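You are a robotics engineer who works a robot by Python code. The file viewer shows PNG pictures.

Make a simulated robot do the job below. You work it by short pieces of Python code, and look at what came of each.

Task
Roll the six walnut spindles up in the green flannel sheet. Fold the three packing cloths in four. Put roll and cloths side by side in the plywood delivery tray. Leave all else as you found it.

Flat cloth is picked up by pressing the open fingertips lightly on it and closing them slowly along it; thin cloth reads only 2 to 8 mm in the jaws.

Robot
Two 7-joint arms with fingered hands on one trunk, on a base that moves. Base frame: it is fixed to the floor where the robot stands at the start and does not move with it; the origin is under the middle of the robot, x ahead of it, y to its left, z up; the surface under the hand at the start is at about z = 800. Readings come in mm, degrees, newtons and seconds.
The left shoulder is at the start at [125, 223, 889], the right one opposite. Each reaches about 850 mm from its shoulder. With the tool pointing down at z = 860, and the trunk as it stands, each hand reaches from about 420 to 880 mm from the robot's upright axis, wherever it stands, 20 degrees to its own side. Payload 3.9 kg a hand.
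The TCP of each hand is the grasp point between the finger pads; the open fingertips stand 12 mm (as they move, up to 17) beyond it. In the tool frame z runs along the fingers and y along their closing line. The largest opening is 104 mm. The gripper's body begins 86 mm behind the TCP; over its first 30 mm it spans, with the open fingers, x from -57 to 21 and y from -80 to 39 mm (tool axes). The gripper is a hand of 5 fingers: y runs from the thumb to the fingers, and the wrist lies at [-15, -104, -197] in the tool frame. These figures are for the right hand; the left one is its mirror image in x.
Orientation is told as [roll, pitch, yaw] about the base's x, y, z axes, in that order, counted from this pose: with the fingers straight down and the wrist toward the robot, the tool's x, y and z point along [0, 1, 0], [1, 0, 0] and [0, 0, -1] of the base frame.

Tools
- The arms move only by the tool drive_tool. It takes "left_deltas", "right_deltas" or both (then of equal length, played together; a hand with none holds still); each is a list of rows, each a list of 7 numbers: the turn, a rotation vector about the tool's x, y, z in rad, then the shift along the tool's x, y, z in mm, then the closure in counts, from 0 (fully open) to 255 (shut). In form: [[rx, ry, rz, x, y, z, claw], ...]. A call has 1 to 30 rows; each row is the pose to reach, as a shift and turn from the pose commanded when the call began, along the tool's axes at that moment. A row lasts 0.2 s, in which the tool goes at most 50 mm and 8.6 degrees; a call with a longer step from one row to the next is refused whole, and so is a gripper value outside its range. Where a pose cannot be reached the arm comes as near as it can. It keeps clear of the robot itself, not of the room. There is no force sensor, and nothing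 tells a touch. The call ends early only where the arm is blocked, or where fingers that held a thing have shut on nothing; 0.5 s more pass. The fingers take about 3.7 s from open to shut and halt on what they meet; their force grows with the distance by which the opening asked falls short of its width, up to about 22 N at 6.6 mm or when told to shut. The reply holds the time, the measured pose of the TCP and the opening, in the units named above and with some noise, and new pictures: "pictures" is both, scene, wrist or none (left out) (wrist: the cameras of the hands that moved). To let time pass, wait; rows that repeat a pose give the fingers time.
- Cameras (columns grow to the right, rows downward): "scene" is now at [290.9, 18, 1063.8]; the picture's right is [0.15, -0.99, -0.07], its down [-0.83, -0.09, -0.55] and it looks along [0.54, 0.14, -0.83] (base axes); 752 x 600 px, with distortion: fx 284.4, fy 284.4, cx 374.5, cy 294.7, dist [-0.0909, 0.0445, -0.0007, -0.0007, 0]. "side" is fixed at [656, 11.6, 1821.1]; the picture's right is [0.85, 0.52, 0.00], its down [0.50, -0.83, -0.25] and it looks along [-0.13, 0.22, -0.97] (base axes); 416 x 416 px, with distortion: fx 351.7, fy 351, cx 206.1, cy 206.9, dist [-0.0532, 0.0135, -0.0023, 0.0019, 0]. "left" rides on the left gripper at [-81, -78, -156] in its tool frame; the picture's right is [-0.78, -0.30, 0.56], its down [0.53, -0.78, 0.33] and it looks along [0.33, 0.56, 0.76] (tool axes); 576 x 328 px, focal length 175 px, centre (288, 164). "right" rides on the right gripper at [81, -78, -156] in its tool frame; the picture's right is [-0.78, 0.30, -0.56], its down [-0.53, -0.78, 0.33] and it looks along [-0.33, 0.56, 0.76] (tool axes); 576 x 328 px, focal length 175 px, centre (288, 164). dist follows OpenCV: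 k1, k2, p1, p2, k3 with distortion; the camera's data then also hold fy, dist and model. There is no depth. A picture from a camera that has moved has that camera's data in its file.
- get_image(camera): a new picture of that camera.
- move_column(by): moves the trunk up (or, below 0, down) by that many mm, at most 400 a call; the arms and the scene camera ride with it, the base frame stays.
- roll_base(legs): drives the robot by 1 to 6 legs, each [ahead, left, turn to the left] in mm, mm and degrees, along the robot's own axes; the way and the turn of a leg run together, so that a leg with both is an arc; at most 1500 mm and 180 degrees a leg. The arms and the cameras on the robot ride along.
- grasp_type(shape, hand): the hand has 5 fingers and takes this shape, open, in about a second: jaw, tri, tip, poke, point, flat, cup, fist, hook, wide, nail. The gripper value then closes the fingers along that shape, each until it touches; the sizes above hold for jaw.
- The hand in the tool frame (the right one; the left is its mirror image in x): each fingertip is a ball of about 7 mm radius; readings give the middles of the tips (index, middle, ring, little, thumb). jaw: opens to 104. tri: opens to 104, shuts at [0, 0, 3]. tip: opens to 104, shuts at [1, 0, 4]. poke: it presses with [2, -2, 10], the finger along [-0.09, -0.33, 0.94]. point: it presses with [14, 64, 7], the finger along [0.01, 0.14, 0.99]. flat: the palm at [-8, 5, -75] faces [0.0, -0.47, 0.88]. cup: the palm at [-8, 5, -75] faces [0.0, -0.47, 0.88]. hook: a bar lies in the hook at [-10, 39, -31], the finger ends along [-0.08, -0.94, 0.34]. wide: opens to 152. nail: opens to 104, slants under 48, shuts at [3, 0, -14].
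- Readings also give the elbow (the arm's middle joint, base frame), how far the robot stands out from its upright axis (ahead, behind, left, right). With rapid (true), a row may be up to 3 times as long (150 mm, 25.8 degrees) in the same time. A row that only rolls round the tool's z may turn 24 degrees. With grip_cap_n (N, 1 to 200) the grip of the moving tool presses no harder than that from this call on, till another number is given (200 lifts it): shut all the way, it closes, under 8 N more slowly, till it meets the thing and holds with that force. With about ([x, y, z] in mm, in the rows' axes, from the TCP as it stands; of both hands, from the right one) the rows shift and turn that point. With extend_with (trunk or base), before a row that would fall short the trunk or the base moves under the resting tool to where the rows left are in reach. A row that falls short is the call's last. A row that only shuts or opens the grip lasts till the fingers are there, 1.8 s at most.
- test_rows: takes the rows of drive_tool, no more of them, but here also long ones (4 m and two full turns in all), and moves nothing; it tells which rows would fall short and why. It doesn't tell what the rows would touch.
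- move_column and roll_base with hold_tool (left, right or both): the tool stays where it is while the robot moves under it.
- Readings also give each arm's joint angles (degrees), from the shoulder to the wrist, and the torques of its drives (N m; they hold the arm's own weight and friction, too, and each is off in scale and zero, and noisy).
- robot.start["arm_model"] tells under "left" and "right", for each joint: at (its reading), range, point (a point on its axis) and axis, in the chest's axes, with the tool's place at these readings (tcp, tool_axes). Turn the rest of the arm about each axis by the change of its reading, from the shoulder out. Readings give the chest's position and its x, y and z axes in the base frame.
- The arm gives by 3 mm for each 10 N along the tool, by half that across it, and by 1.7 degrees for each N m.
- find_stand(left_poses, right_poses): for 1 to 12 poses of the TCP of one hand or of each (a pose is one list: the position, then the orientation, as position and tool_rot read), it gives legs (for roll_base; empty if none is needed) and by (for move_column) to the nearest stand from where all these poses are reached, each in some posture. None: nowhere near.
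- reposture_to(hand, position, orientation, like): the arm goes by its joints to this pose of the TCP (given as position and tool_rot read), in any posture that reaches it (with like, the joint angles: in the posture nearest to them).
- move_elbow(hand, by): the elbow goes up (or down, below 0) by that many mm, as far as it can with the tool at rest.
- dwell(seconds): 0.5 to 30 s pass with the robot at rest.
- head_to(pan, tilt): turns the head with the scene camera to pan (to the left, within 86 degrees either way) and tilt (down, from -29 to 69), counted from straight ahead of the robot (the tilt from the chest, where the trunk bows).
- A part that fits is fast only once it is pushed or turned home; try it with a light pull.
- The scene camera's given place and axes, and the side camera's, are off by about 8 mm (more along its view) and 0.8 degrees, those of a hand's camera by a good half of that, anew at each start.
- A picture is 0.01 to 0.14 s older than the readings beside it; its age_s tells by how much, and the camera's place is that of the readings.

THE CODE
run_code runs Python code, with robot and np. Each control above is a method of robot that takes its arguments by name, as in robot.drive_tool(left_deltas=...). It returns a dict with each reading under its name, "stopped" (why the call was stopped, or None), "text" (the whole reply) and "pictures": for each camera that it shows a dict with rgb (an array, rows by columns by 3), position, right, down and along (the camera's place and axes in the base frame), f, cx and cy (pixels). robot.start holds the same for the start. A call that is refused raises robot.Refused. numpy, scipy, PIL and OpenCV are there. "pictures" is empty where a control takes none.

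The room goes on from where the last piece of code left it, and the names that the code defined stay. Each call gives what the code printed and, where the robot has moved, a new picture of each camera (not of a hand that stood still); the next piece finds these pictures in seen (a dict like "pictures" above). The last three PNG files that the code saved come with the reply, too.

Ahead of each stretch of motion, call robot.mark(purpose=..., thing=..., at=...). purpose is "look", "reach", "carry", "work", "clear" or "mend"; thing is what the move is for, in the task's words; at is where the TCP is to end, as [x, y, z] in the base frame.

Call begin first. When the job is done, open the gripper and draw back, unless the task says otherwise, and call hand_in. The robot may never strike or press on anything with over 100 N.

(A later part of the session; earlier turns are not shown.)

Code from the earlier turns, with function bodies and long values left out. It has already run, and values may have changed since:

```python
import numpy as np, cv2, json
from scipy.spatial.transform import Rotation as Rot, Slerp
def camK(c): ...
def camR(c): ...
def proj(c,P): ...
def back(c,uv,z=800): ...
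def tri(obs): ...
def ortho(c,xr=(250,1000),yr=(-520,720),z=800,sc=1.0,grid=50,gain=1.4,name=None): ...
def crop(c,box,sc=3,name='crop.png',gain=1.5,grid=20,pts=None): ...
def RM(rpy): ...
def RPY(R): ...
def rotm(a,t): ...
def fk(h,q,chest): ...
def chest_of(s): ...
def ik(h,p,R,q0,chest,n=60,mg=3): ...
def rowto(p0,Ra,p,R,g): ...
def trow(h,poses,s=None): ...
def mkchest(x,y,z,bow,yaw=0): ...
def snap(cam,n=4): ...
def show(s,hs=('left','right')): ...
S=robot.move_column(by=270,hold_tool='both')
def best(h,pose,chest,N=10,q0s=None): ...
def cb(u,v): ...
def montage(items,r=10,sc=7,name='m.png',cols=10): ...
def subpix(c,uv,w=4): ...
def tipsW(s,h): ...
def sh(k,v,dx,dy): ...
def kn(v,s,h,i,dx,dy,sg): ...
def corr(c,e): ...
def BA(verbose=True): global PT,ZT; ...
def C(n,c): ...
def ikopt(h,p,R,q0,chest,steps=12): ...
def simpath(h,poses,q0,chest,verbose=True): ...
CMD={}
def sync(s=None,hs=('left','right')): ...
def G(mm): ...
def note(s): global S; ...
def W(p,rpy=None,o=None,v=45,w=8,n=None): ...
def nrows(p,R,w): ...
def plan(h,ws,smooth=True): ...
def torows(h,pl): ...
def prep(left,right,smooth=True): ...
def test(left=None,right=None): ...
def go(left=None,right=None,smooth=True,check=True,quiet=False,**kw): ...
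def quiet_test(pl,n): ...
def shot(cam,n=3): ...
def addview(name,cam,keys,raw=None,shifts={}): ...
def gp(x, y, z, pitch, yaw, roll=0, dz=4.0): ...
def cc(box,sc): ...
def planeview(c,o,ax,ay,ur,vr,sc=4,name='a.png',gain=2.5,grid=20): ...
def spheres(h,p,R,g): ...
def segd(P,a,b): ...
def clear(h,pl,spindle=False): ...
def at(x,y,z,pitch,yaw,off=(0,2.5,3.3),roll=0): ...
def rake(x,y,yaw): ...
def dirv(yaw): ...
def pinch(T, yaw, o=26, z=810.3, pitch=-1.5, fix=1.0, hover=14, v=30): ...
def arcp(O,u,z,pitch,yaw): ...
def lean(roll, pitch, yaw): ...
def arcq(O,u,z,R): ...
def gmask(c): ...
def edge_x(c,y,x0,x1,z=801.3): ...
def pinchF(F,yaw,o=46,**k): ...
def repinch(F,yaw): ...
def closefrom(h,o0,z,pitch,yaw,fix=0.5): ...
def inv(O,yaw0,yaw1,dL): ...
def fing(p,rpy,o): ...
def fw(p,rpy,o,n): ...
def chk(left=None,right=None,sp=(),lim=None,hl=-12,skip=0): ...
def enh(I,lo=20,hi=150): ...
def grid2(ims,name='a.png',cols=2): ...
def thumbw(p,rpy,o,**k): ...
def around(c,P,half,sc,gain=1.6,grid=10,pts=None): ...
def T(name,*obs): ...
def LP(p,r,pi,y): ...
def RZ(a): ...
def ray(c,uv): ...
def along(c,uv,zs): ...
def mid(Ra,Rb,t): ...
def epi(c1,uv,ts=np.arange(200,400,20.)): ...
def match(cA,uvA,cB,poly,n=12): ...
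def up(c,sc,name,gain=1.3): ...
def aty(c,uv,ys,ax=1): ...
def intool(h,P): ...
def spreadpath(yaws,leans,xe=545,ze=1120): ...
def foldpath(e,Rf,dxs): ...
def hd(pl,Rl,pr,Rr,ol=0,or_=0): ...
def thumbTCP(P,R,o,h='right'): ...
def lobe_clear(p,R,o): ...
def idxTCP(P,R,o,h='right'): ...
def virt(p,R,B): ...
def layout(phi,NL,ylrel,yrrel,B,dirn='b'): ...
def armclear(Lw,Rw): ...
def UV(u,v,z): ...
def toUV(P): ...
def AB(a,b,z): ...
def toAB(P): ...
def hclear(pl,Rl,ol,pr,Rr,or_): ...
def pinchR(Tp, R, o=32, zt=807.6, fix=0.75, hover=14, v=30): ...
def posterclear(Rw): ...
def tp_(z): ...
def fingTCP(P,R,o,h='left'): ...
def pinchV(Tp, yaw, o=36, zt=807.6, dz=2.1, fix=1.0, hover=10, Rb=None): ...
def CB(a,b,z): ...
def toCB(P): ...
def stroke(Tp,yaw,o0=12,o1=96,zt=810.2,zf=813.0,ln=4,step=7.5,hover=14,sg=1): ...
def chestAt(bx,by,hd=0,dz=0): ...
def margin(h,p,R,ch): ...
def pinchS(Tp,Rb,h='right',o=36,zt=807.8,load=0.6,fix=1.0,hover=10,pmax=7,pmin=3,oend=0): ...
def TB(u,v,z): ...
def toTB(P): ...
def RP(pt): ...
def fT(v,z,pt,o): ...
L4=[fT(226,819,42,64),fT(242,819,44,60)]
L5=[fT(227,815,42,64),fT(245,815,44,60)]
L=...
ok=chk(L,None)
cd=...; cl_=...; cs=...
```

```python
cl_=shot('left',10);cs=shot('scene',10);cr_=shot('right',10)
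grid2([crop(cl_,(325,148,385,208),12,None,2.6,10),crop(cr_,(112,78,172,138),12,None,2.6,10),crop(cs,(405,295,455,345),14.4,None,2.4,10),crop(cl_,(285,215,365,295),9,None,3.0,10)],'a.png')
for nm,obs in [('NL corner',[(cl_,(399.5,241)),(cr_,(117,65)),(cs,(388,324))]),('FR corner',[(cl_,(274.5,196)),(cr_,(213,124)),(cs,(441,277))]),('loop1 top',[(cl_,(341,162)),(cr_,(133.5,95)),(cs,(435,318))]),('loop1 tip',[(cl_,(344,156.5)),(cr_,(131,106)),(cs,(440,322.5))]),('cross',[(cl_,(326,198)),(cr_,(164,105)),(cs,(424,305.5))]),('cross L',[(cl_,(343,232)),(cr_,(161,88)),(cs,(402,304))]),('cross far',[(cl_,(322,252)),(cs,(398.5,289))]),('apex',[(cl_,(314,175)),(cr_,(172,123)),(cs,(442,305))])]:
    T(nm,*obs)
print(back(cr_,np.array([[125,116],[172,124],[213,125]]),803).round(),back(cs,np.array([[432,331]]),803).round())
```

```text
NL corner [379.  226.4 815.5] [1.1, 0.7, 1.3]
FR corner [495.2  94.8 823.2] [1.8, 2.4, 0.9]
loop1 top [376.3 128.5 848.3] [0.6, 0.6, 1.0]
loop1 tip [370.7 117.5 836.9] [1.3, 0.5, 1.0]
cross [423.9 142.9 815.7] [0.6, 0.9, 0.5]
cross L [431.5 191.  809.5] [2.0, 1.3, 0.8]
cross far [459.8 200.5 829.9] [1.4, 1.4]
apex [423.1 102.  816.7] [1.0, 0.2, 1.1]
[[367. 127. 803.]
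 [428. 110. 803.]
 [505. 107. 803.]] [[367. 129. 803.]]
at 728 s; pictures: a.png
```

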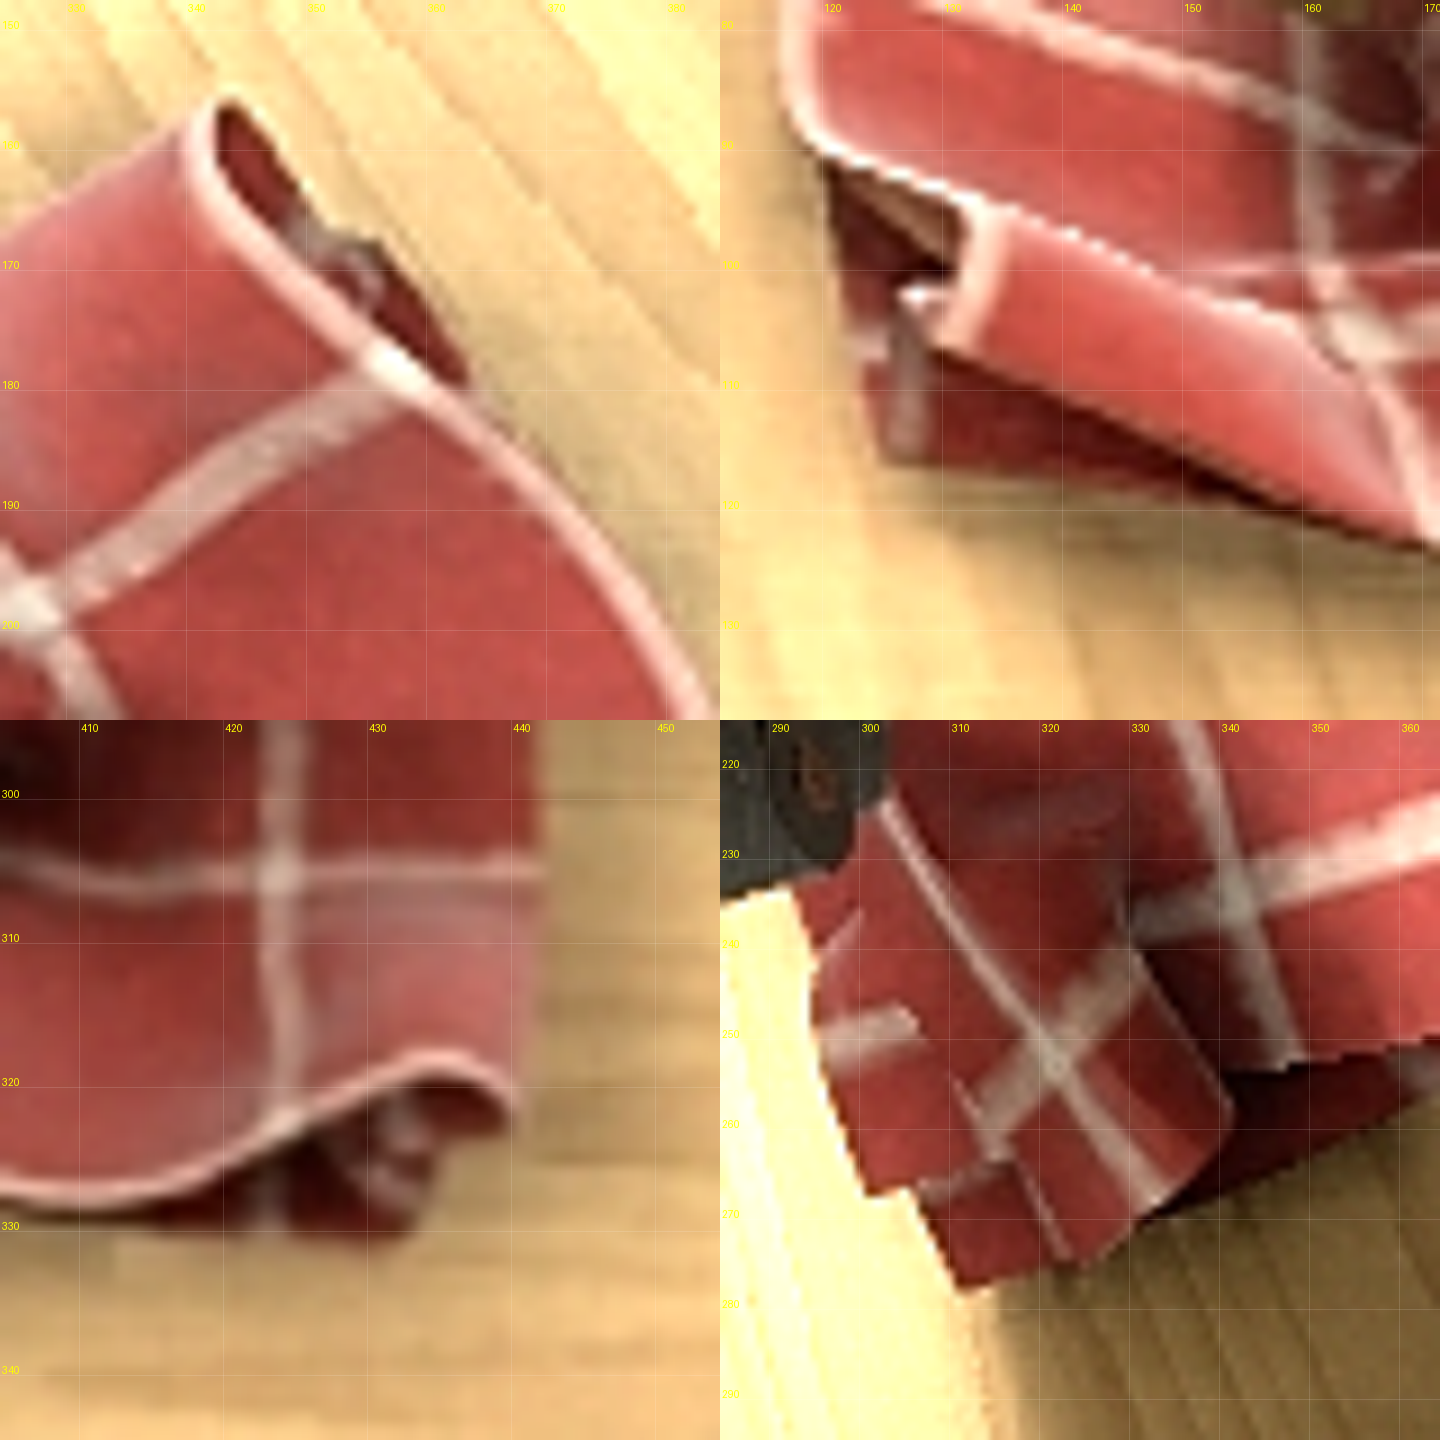

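```python
dn,op=stroke([390,190],-92,o0=12,o1=92,zt=810.0,zf=819.0,ln=3,hover=22,sg=-1)
print(RPY(dn[0]['R']),RPY(op[-1]['R']))
def stroke(Tp,yaw,o0=12,o1=96,zt=810.2,zf=813.0,zf0=None,ln=4,hover=14,sg=1):
    Rb=RZ(yaw)@Rot.from_euler('x',ln*sg,degrees=True).as_matrix()
    def pose(oi):
        z_=zf if zf0 is None else zf0+(zf-zf0)*min(1,(oi-o0)/22)
        for pt in np.arange(3,-20,-0.1):
            R=Rb@RM([0,pt,0]);f=(R@np.array([-11*sg,oi/2+7.5,4.1]))[2];t=(R@np.array([0,-oi/2-7.5,2.7]))[2]
            if f-t>=z_-zt:break
        return thumbTCP([Tp[0],Tp[1],zt],R,oi),R
    p0,R0=pose(o0);down=[W(p0+[0,0,hover],R0,o=o0,v=30),W(p0,R0,o=o0,v=12)]
    n=int(np.ceil((o1-o0)/5.4));op=[W(*pose(o_),o=o_,n=1) for o_ in np.linspace(o0,o1,n+1)[1:]]
    return down,op
dn,op=stroke([388,200],-92,o0=12,o1=100,zt=810.0,zf=819.0,zf0=815,ln=0,hover=26,sg=-1)
L=[W(dn[0]['p']+[4,0,8],dn[0]['R'],o=13,n=6),W(dn[1]['p']+[0,0,8],dn[1]['R'],o=12,n=3),W(dn[1]['p'],dn[1]['R'],o=12,n=3)]
ok=chk(L+op,None)
robot.mark(purpose='work',thing='red packing cloth: smooth the crease',at=op[-1]['p'].tolist())
if ok:
    s=go(L,None,grip_cap_n=200)
    s=go(op,None,smooth=False)
    print(tipsW(S,'left').round(1))
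    cl_=shot('left',6);cs=shot('scene',6);cr_=shot('right',6)
    grid2([around(cl_,[420,160,810],110,3.2,2.4,20),around(cr_,[436,165,810],60,6,2.4,20),crop(cs,(370,255,470,345),7.2,None,2.2,10)],'a.png')
```

```text
[ -3.10418076 -14.87910796 -91.20217797] [ -3.01594676  -5.89188561 -91.69012482]
left {'tray': (31.8, 12), 'wall': (317.4, 1), 'table': (1.8, 16)}
hands 181 
29 rows: every row is in reach
left t 730.4 [387.6, 186.7, 817.8] err [ 0.  -0.8  2. ] [0.3, -13.8, -92.3] open 10.3 q [56, 28, -84, 101, 81, -38, -32] tq [12.16, -0.05, 5.28, 1.82, 0.09, 0.68, -0.04]
left t 734.6 [385.6, 142.6, 818.4] err [-0.4 -0.4  0.5] [-0.1, -4.9, -92.0] open 97.2 q [60, 17, -87, 97, 71, -46, -17] tq [14.25, -1.01, 6.8, 2.75, 0.15, 0.96, 0.02]
[[377.4  87.2 819.4]
 [394.6  85.1 819. ]
 [412.5  83.7 822.9]
 [425.5  89.1 840.2]
 [386.9 200.7 811. ]]
at 735 s; pictures: scene, left, side, a.png
```

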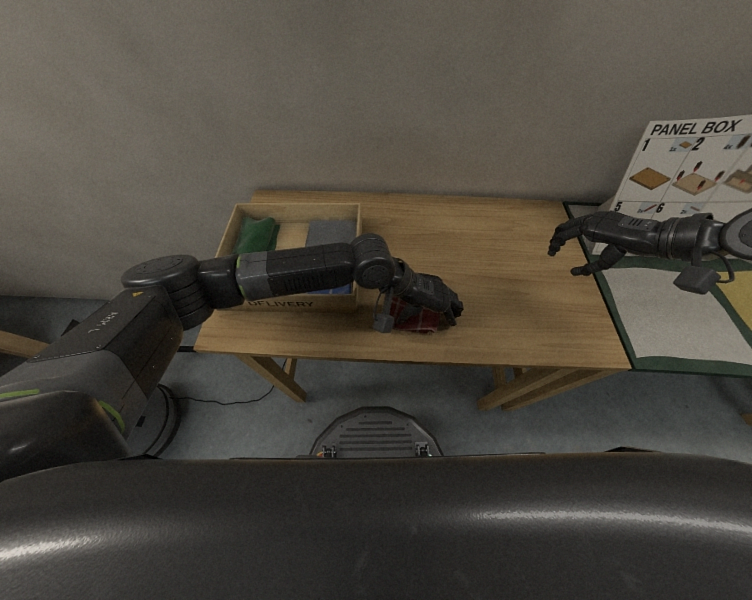

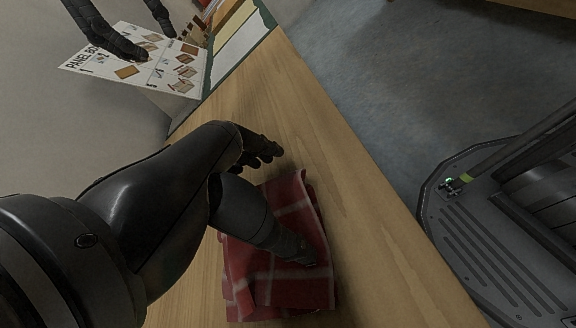

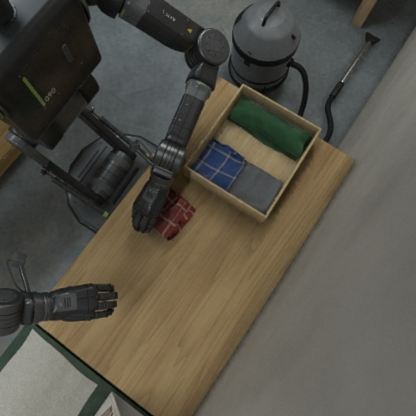

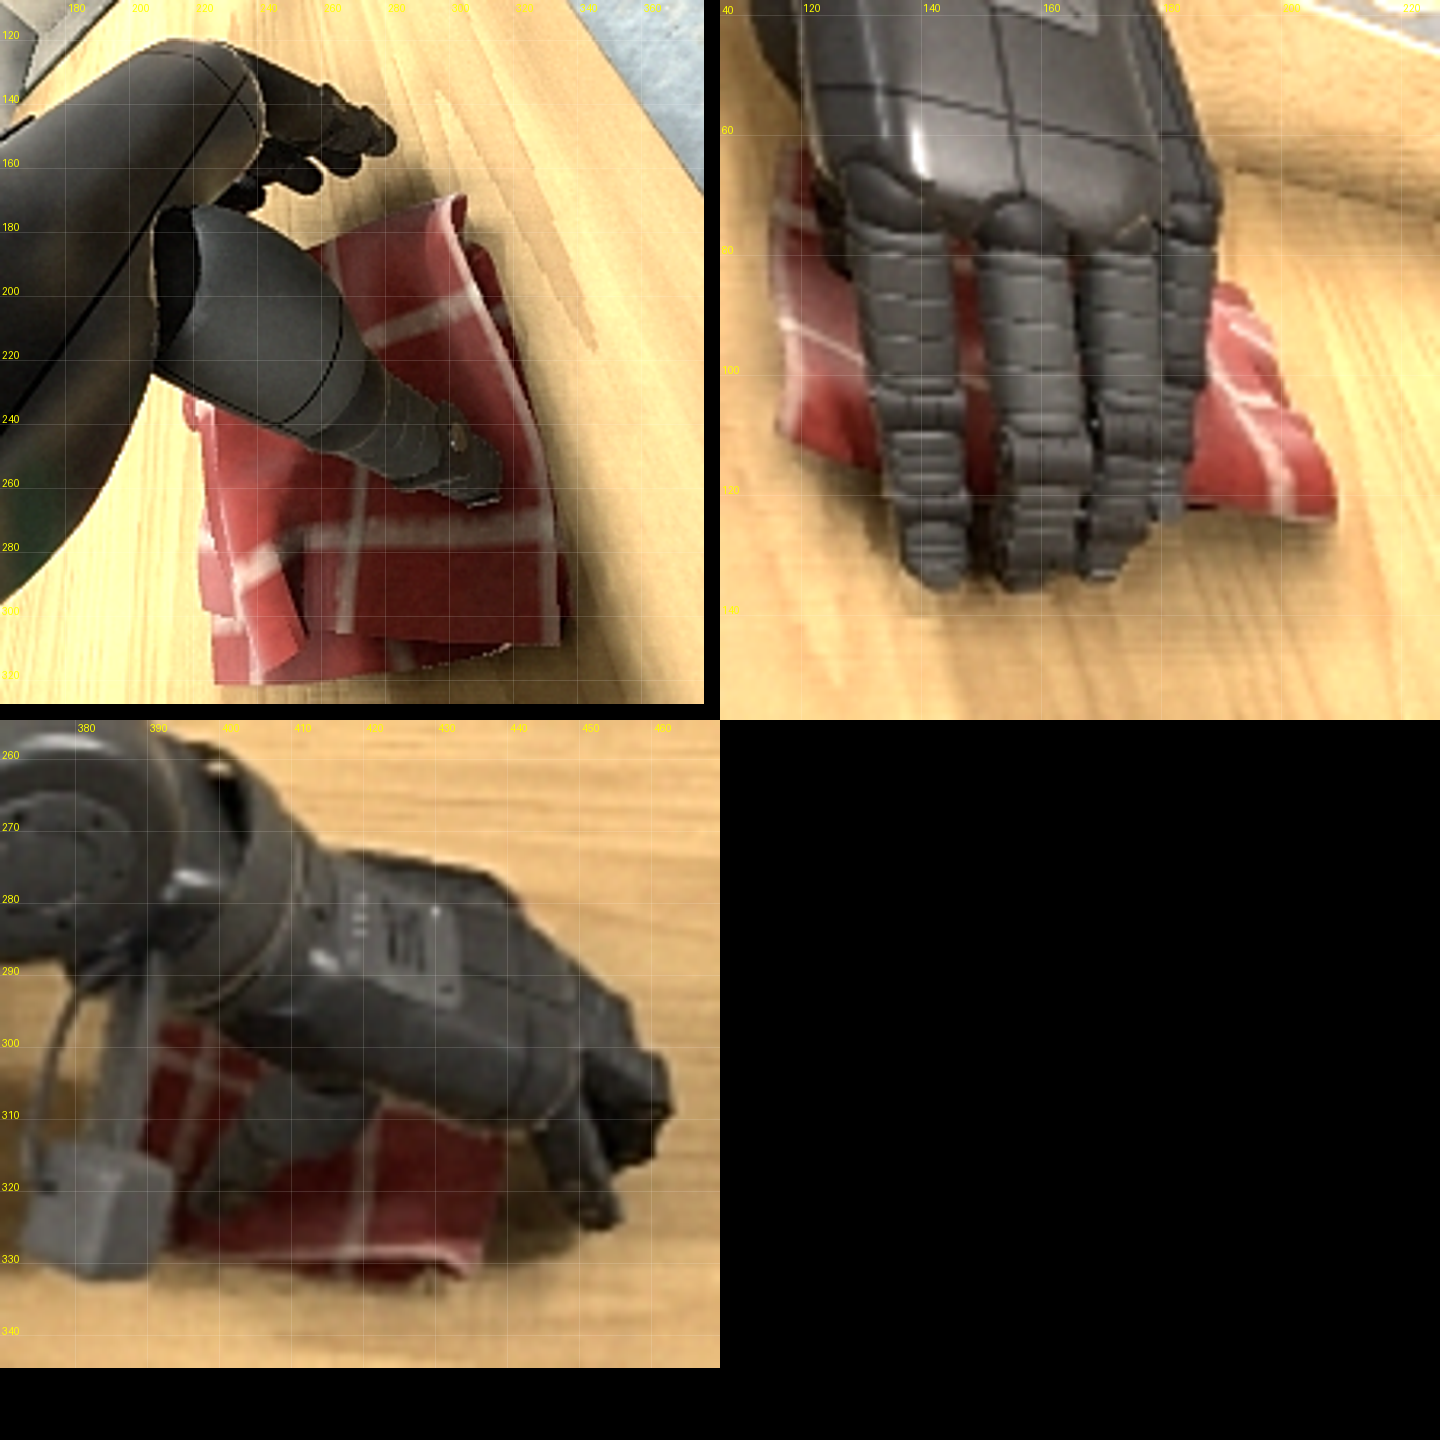

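```python
print(CMD['left'][0],RPY(CMD['left'][1]),CMD['left'][2])
print(S['text'] if 'text' in S else S.keys())
```

```text
[386.01007799 143.01608926 817.90026124] [  0.   -5.2 -92. ] 9.098360655737716
t: 734.6
left_position: [385.6, 142.6, 818.4]
left_tool_rot: [-0.1, -4.9, -92.0]
left_opening: 97.2
left_shape: jaw
left_fingertips: [[-6.3, 55.5, 3.8], [11.0, 57.0, 4.3], [28.9, 58.1, 0.4], [41.7, 53.7, -17.3], [-0.7, -58.5, 2.4]]
left_joint angles: [60.1, 17.4, -86.9, 96.8, 71.2, -46.4, -17.3]
left_joint torques: [14.25, -1.01, 6.8, 2.75, 0.15, 0.96, 0.02]
left_elbow: [334.0, 558.0, 1032.0]
right_position: [439.5, -110.3, 959.6]
right_tool_rot: [0.1, -12.1, 40.0]
right_opening: 39.1
right_shape: jaw
right_fingertips: [[5.4, 26.0, 3.5], [-10.7, 25.9, 4.3], [-28.4, 27.7, 0.0], [-43.7, 28.9, -12.0], [-0.2, -27.9, 2.9]]
right_joint angles: [84.0, 94.0, -95.1, 113.6, 113.1, -34.3, -37.1]
right_joint torques: [8.83, 1.18, 6.61, -0.04, 0.27, 0.99, -0.05]
right_elbow: [54.0, -293.0, 1195.0]
left joints allow a turn about the tool's z of: [160.0, -120.0]
trunk travel left (down, up): [-312.0, 80.0]
robot x, y, heading: [43.1, 257.8, -0.0]
stands out: [460.0, 360.0, 360.0, 620.0]
chest position: [20.0, 255.6, 1196.7]
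chest axes: [[0.9997, -0.0039, -0.0251], [0.0039, 1.0, 0.002], [0.0251, -0.0021, 0.9997]]
head pan, tilt: [0.0, 58.0]
at 735 s; pictures: none, as the robot has not moved
```

```python
robot.mark(purpose='reach',thing='red packing cloth (folded in four)',at=[435,135,868])
L=[W([386,143,850],[0,-3,-92],o=92,v=25),W([420,138,868],[0,2,-92],o=60,v=30),W([435,136,868],[0,4,-92],o=40,v=25)]
print(chk(L,None))
go(L)
cs=shot('scene');cd=shot('side');cl=shot('left');cr=shot('right')
P=[435,160,805]
grid2([around(cs,P,110,3),around(cd,P,45,7),around(cl,P,150,2.2),around(cr,P,80,4)],'a.png')
```

```text
left {'tray': (78.4, 1), 'wall': (318.0, 5), 'table': (11.3, 1)}
hands 165 
5 rows: every row is in reach
True
left t 736.0 [434.4, 134.7, 868.2] err [-0.6 -1.3  0.2] [0.1, 3.9, -92.0] open 47.9 q [70, 10, -85, 88, 79, -58, -18] tq [16.83, -1.48, 7.25, 1.21, 0.21, 0.65, 0.0]
at 736 s; pictures: scene, left, side, a.png
```

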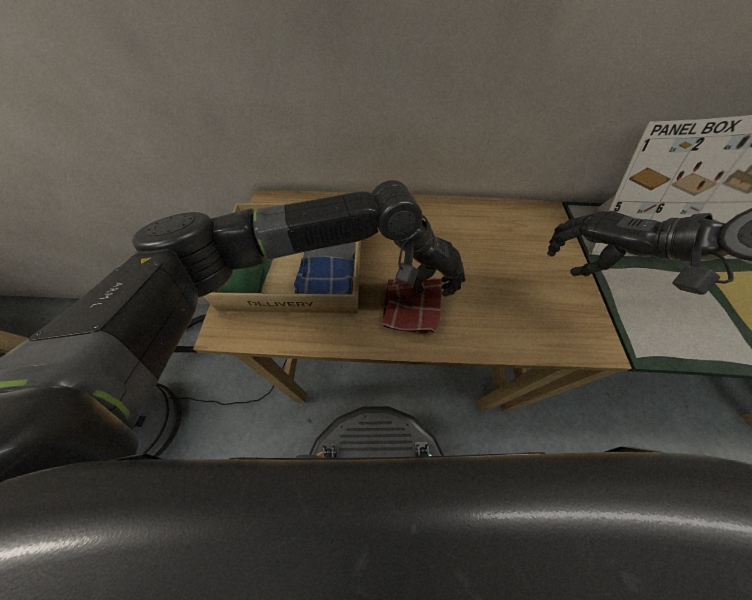

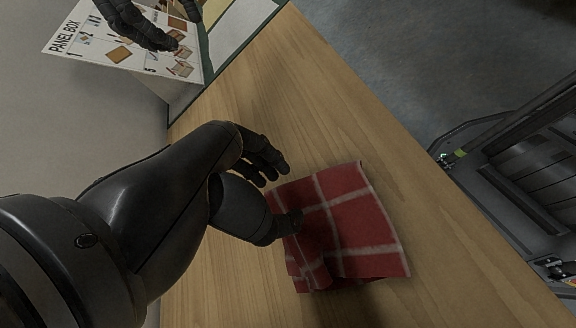

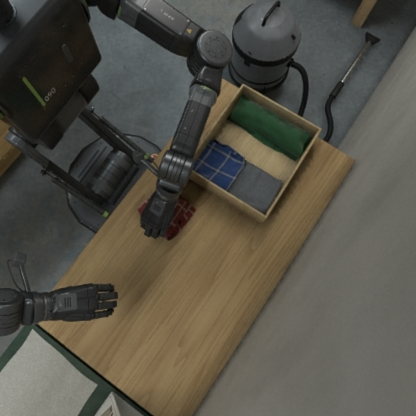

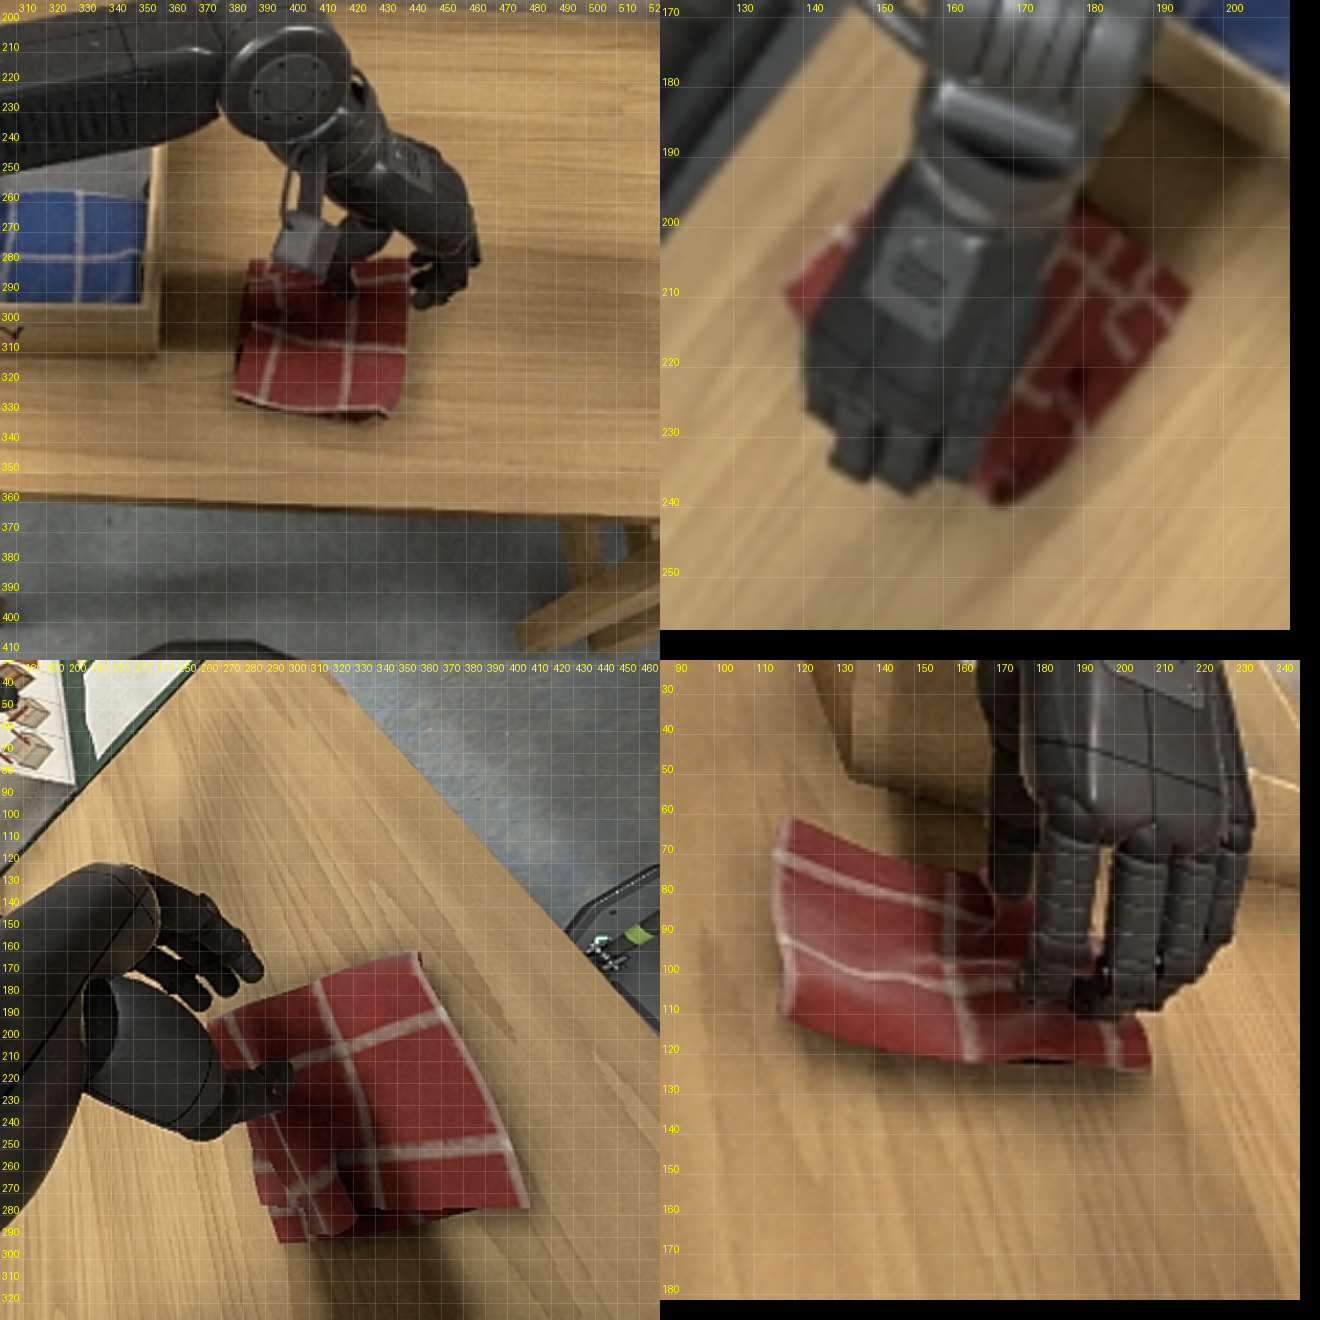

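```python
T('near crease end',(cl,(358,163)),(cr,(116,110)),(cs,(431,330)))
T('stripe at crease',(cl,(312,175)),(cr,(163,121)),(cs,(437.5,309)))
T('far crease end',(cr,(207,124)),(cs,(438,279.5)),(cd,(167,240)))
T('near free corner',(cl,(408,277)),(cr,(117,61.5)),(cs,(379,325)))
T('cross',(cl,(325,205)),(cr,(160,102)),(cs,(418,308.5)))
T('cross2',(cl,(339,255)),(cr,(158,82)),(cs,(393,305)))
T('far free corner',(cl,(296,292)),(cs,(385,280)),(cd,(194,209)))
im1=ortho(cs,xr=(330,540),yr=(60,280),z=812,sc=3.4,gain=1.8,grid=20)
im2=ortho(cl,xr=(330,540),yr=(60,280),z=812,sc=3.4,gain=1.8,grid=20)
grid2([im1,im2],'a.png')
crop(cl,(240,140,430,310),sc=6,name='b.png',gain=2.2,grid=10)
```

```text
near crease end [360.6 130.3 814.5] [1.6, 3.9, 4.8]
stripe at crease [414.9 110.  813. ] [1.8, 2.7, 2.3]
far crease end [486.6  98.5 819. ] [3.3, 6.2, 4.1]
near free corner [382.5 243.5 807.4] [1.6, 0.6, 1.2]
cross [419.8 152.9 811.7] [2.5, 0.5, 2.6]
cross2 [432.9 207.8 806.7] [3.8, 0.7, 3.6]
far free corner [501.9 221.5 804.8] [2.1, 5.6, 4.4]
at 736 s; pictures: a.png, b.png
```

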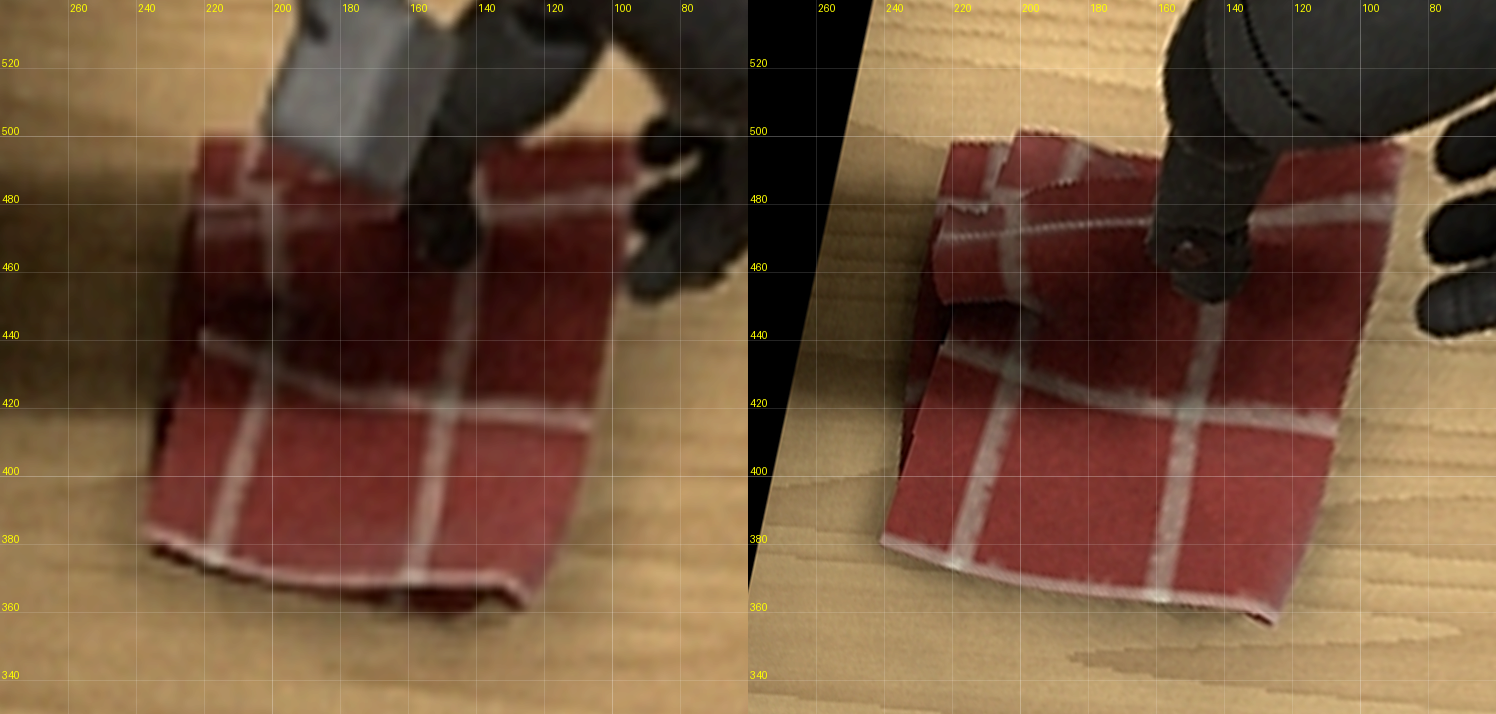

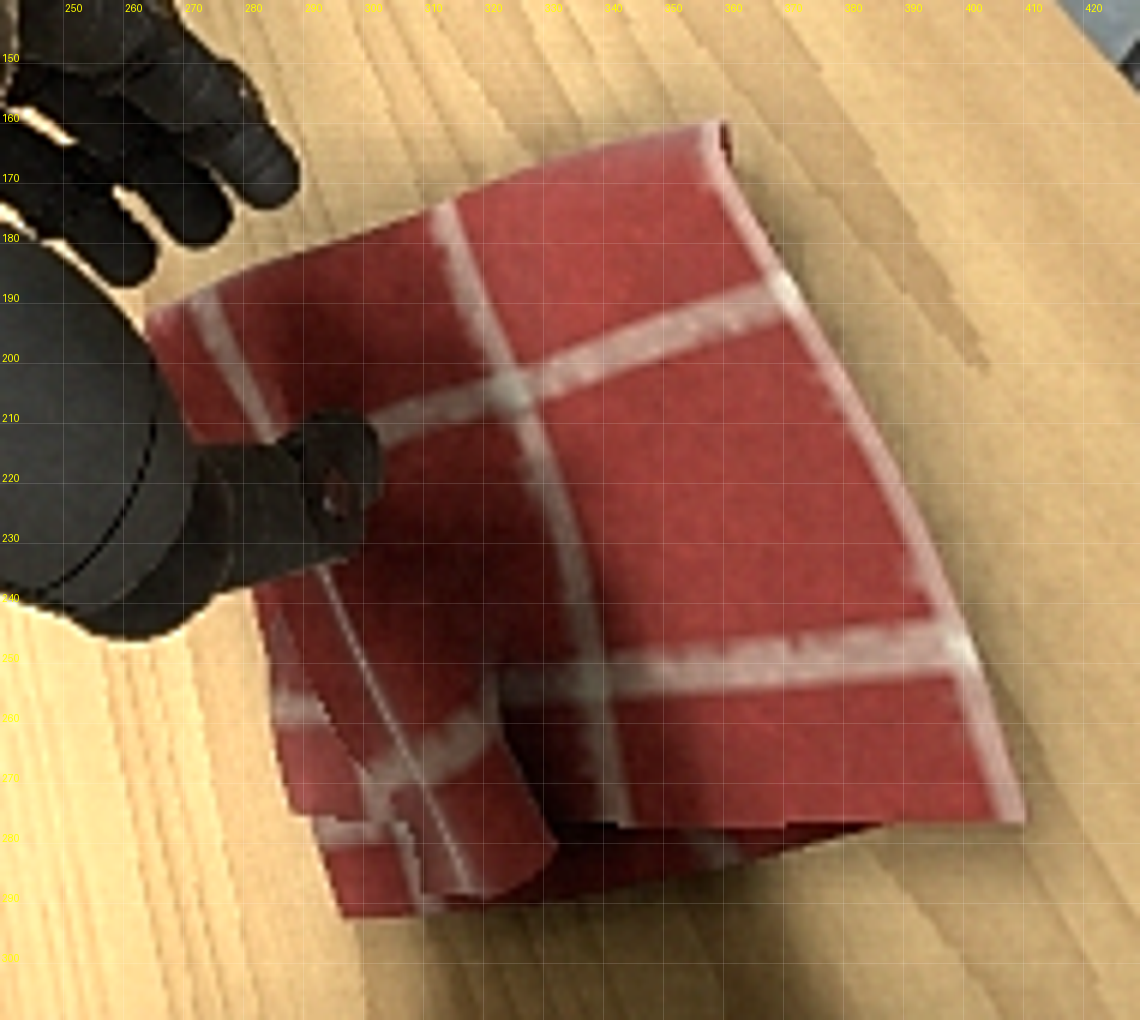

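```python
dl,cll=pinchS([435,135.5],RZ(-103),'left',o=32,zt=810.7,load=-2.4,fix=0,hover=22,pmin=5,oend=4)
for w in dl+cll: print(w['p'].round(1),RPY(w['R']),round(w['g']))
print(chk(dl,None))
robot.mark(purpose='reach',thing='red packing cloth (folded in four)',at=list(map(float,dl[-1]['p'].round())))
go(dl)
print(tipsW(S,'left').round(1))
cs=shot('scene');cl=shot('left');cr=shot('right')
P=[432,120,808]
grid2([around(cs,P,60,5.5),around(cl,P,70,4.7),around(cr,P,55,6)],'a.png')
```

```text
[429.7 112.5 834.9] [   0.     1.3 -103. ] 176
[429.7 112.5 812.9] [   0.     1.3 -103. ] 176
[430.2 114.8 812.9] [   0.     1.4 -103. ] 188
[430.7 117.1 812.9] [   0.     1.6 -103. ] 199
[431.3 119.3 812.9] [   0.     1.9 -103. ] 211
[431.8 121.6 812.9] [   0.     2.2 -103. ] 222
[432.3 123.9 812.9] [   0.     2.6 -103. ] 234
[432.8 126.1 812.8] [   0.     3.3 -103. ] 245
[432.8 126.1 812.8] [   0.     3.3 -103. ] 255
left {'tray': (106.2, 6), 'wall': (302.4, 2), 'table': (0.7, 6)}
hands 149 
6 rows: every row is in reach
True
left t 737.7 [429.5, 111.4, 813.9] err [-0.2 -1.1  1. ] [0.1, 1.4, -103.2] open 32.0 q [64, 5, -85, 76, 85, -56, -40] tq [14.93, -2.68, 5.69, 1.61, 0.18, 0.63, 0.02]
[[419.2  91.1 809.1]
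 [435.   86.5 808.6]
 [449.9  82.  813.1]
 [465.2  76.2 825.2]
 [435.  134.5 811.9]]
at 738 s; pictures: scene, left, side, a.png
```

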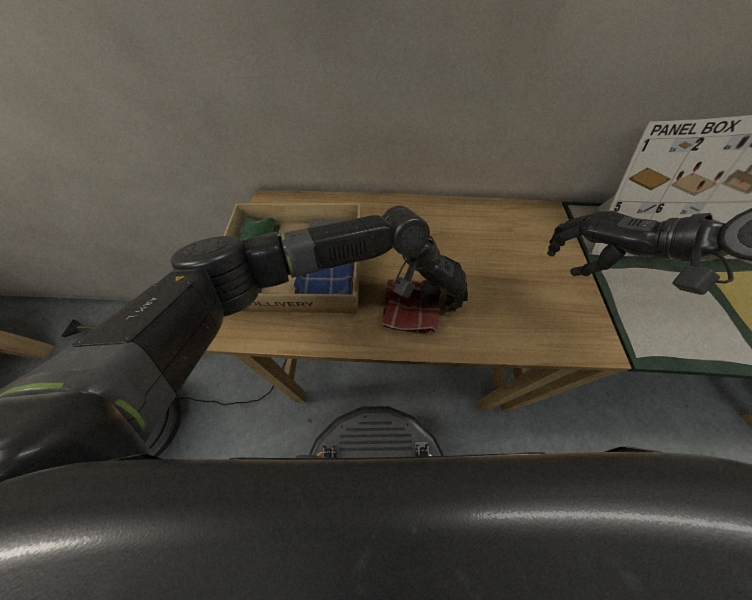

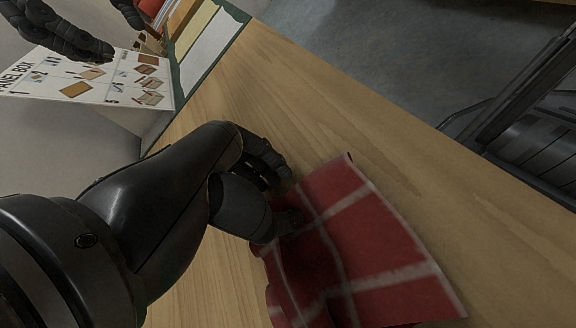

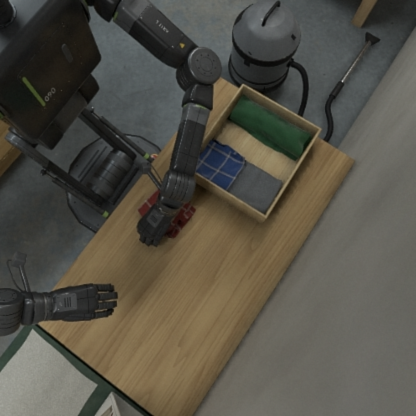

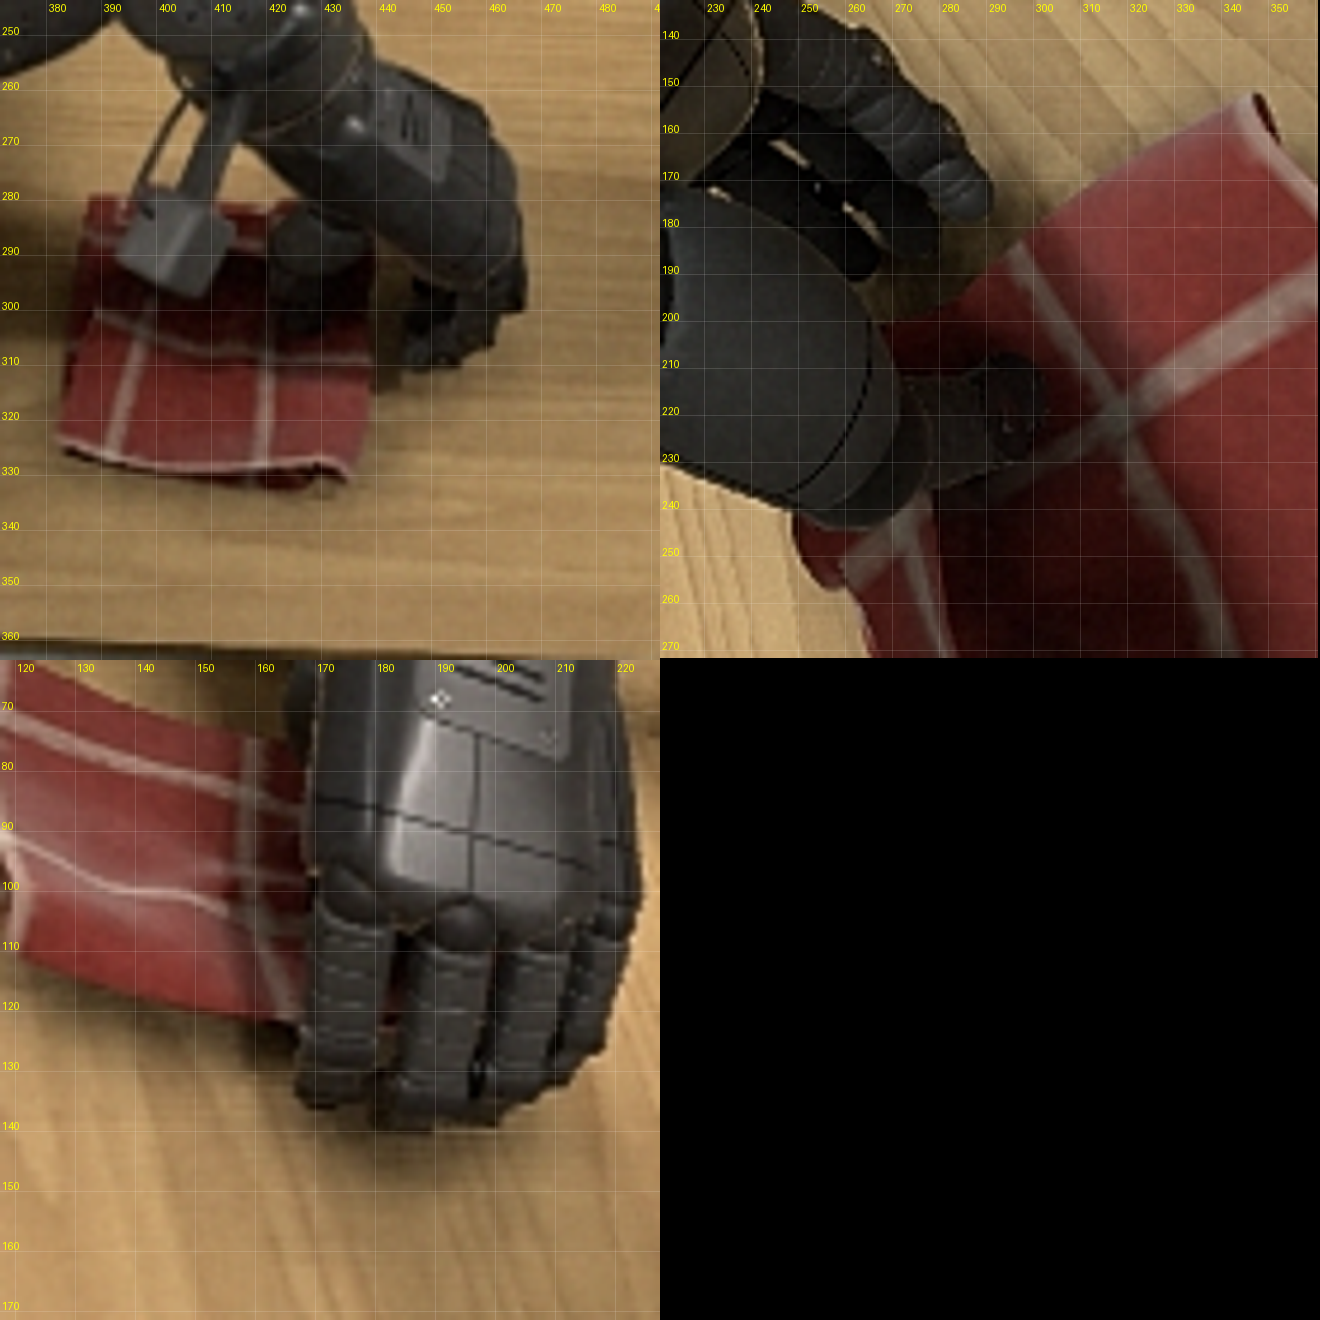

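```python
go(cll,smooth=False,grip_cap_n=12)
p=CMD['left'][0].copy();R=CMD['left'][1]
robot.mark(purpose='carry',thing='red packing cloth (folded in four)',at=[438,150,872])
go([W(p+[1,3,14],R,v=8),W([438,150,872],[0,3,-101],v=20)])
cs=shot('scene');cl=shot('left');cr=shot('right')
P=[435,160,835]
grid2([around(cs,P,70,4.7),around(cl,P,110,3),around(cr,P,70,4.7)],'a.png')
```

```text
left t 740.5 [432.9, 124.8, 813.8] err [ 0.1 -1.3  1. ] [0.3, 3.2, -103.1] open 2.5 q [65, 6, -87, 77, 85, -56, -39] tq [15.39, -1.83, 5.63, 1.55, 0.19, 0.36, 0.03]
left t 742.0 [437.9, 149.1, 872.4] err [-0.1 -0.9  0.4] [-0.1, 3.2, -100.9] open 2.3 q [70, 11, -83, 85, 86, -61, -32] tq [17.21, -1.9, 6.96, 1.7, 0.22, 0.74, 0.07]
at 742 s; pictures: scene, left, side, a.png
```

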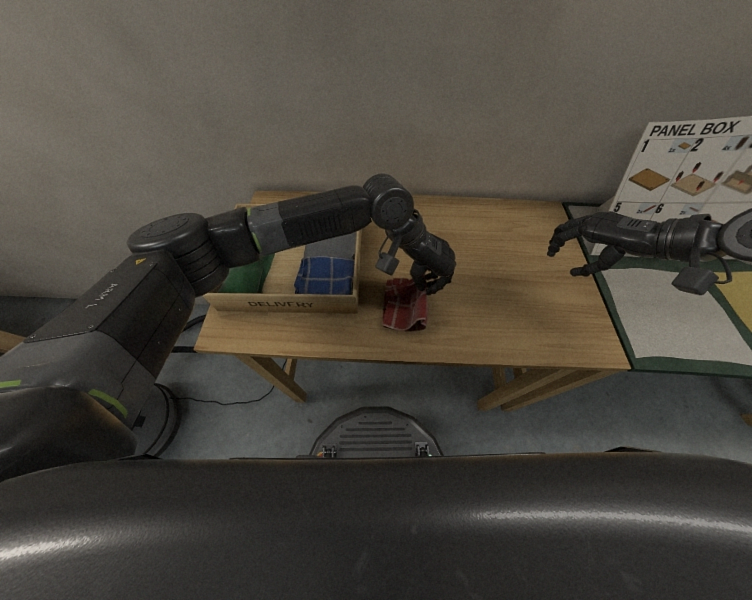

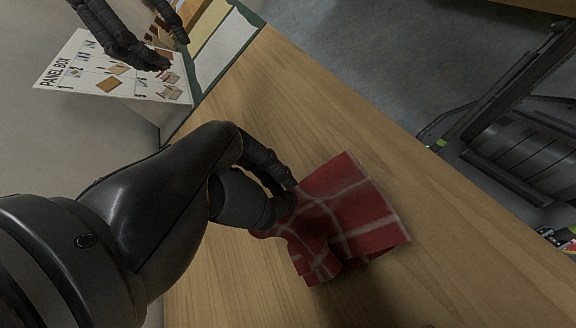

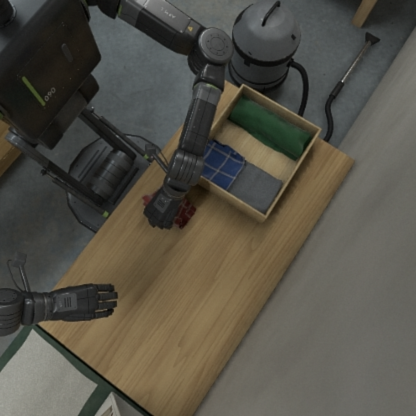

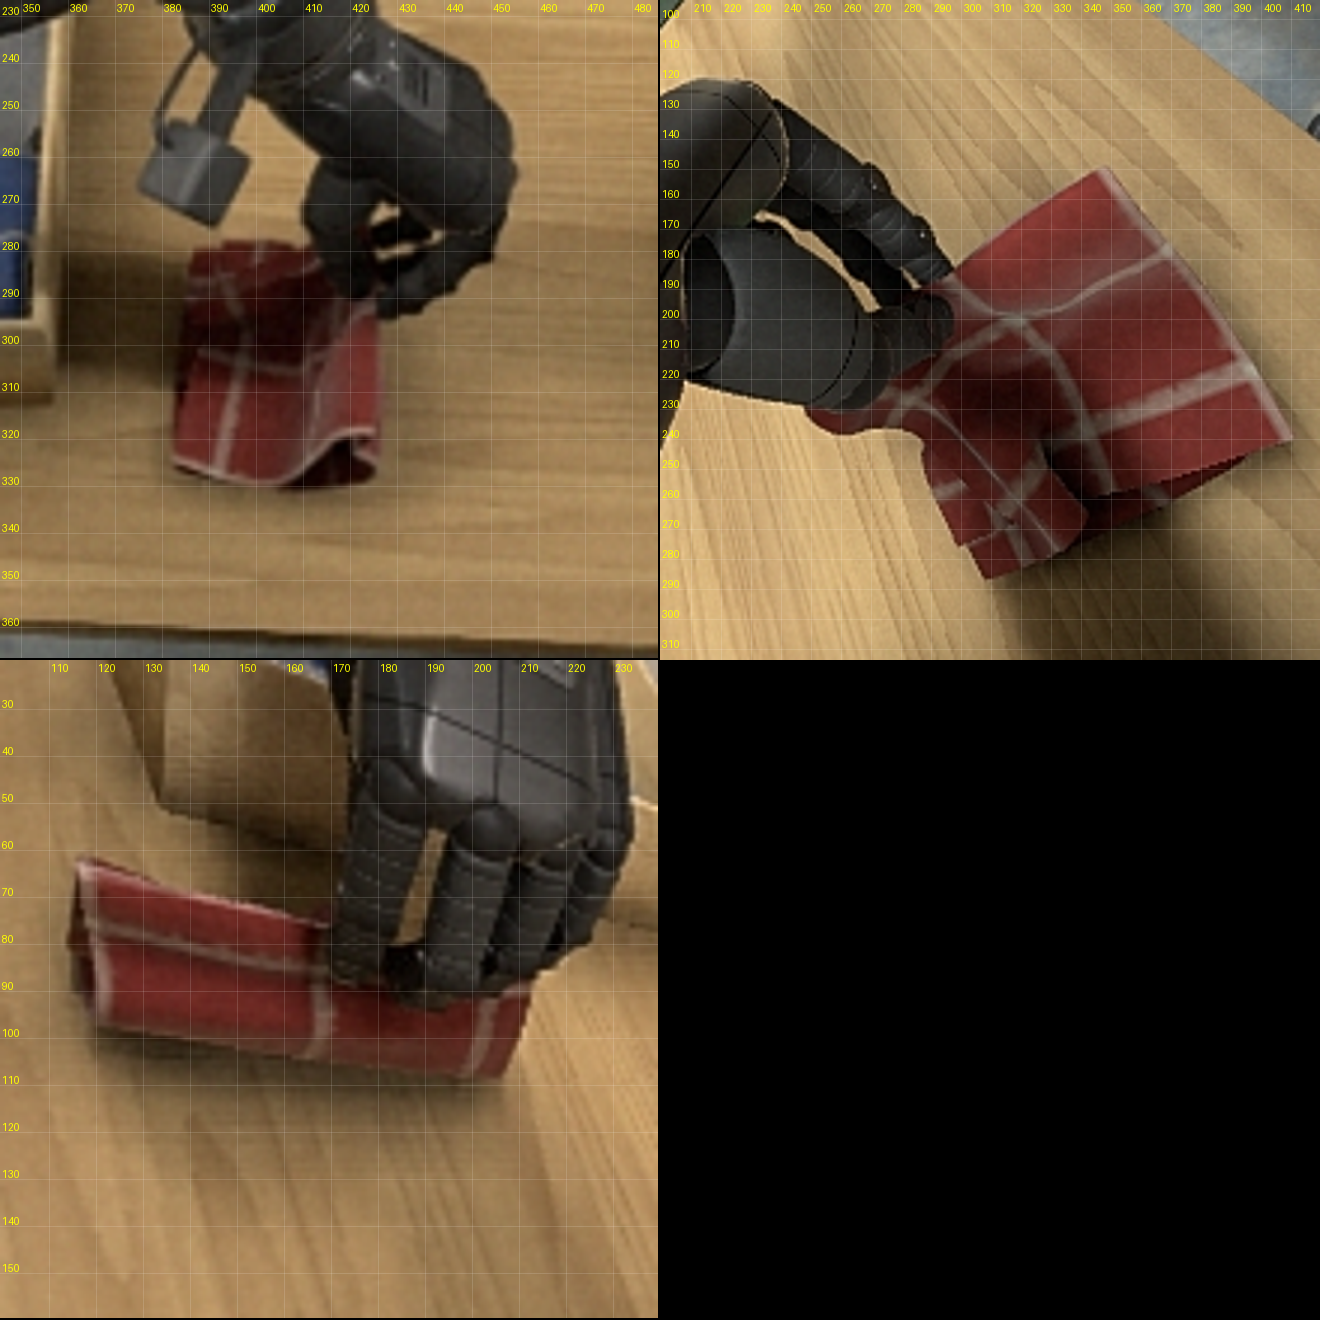

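```python
robot.mark(purpose='carry',thing='red packing cloth (folded in four)',at=[470,215,1010])
L=[W([445,185,930],[0,2,-98],v=22),W([470,215,1010],[0,0,-94],v=30)]
go(L)
cs=shot('scene');cl=shot('left');cr=shot('right');cd=shot('side')
P=[470,215,945]
grid2([around(cs,P,70,4.7),around(cl,P,110,3),around(cr,P,70,4.7),around(cd,P,50,6.5)],'a.png')
```

```text
left t 744.0 [469.5, 214.0, 1010.1] err [-0.5 -1.   0.1] [0.0, 0.0, -94.1] open 2.3 q [81, 23, -74, 94, 97, -69, -26] tq [18.03, -0.6, 7.51, 0.26, 0.39, 0.77, 0.09]
at 747 s; pictures: scene, left, side, a.png
```

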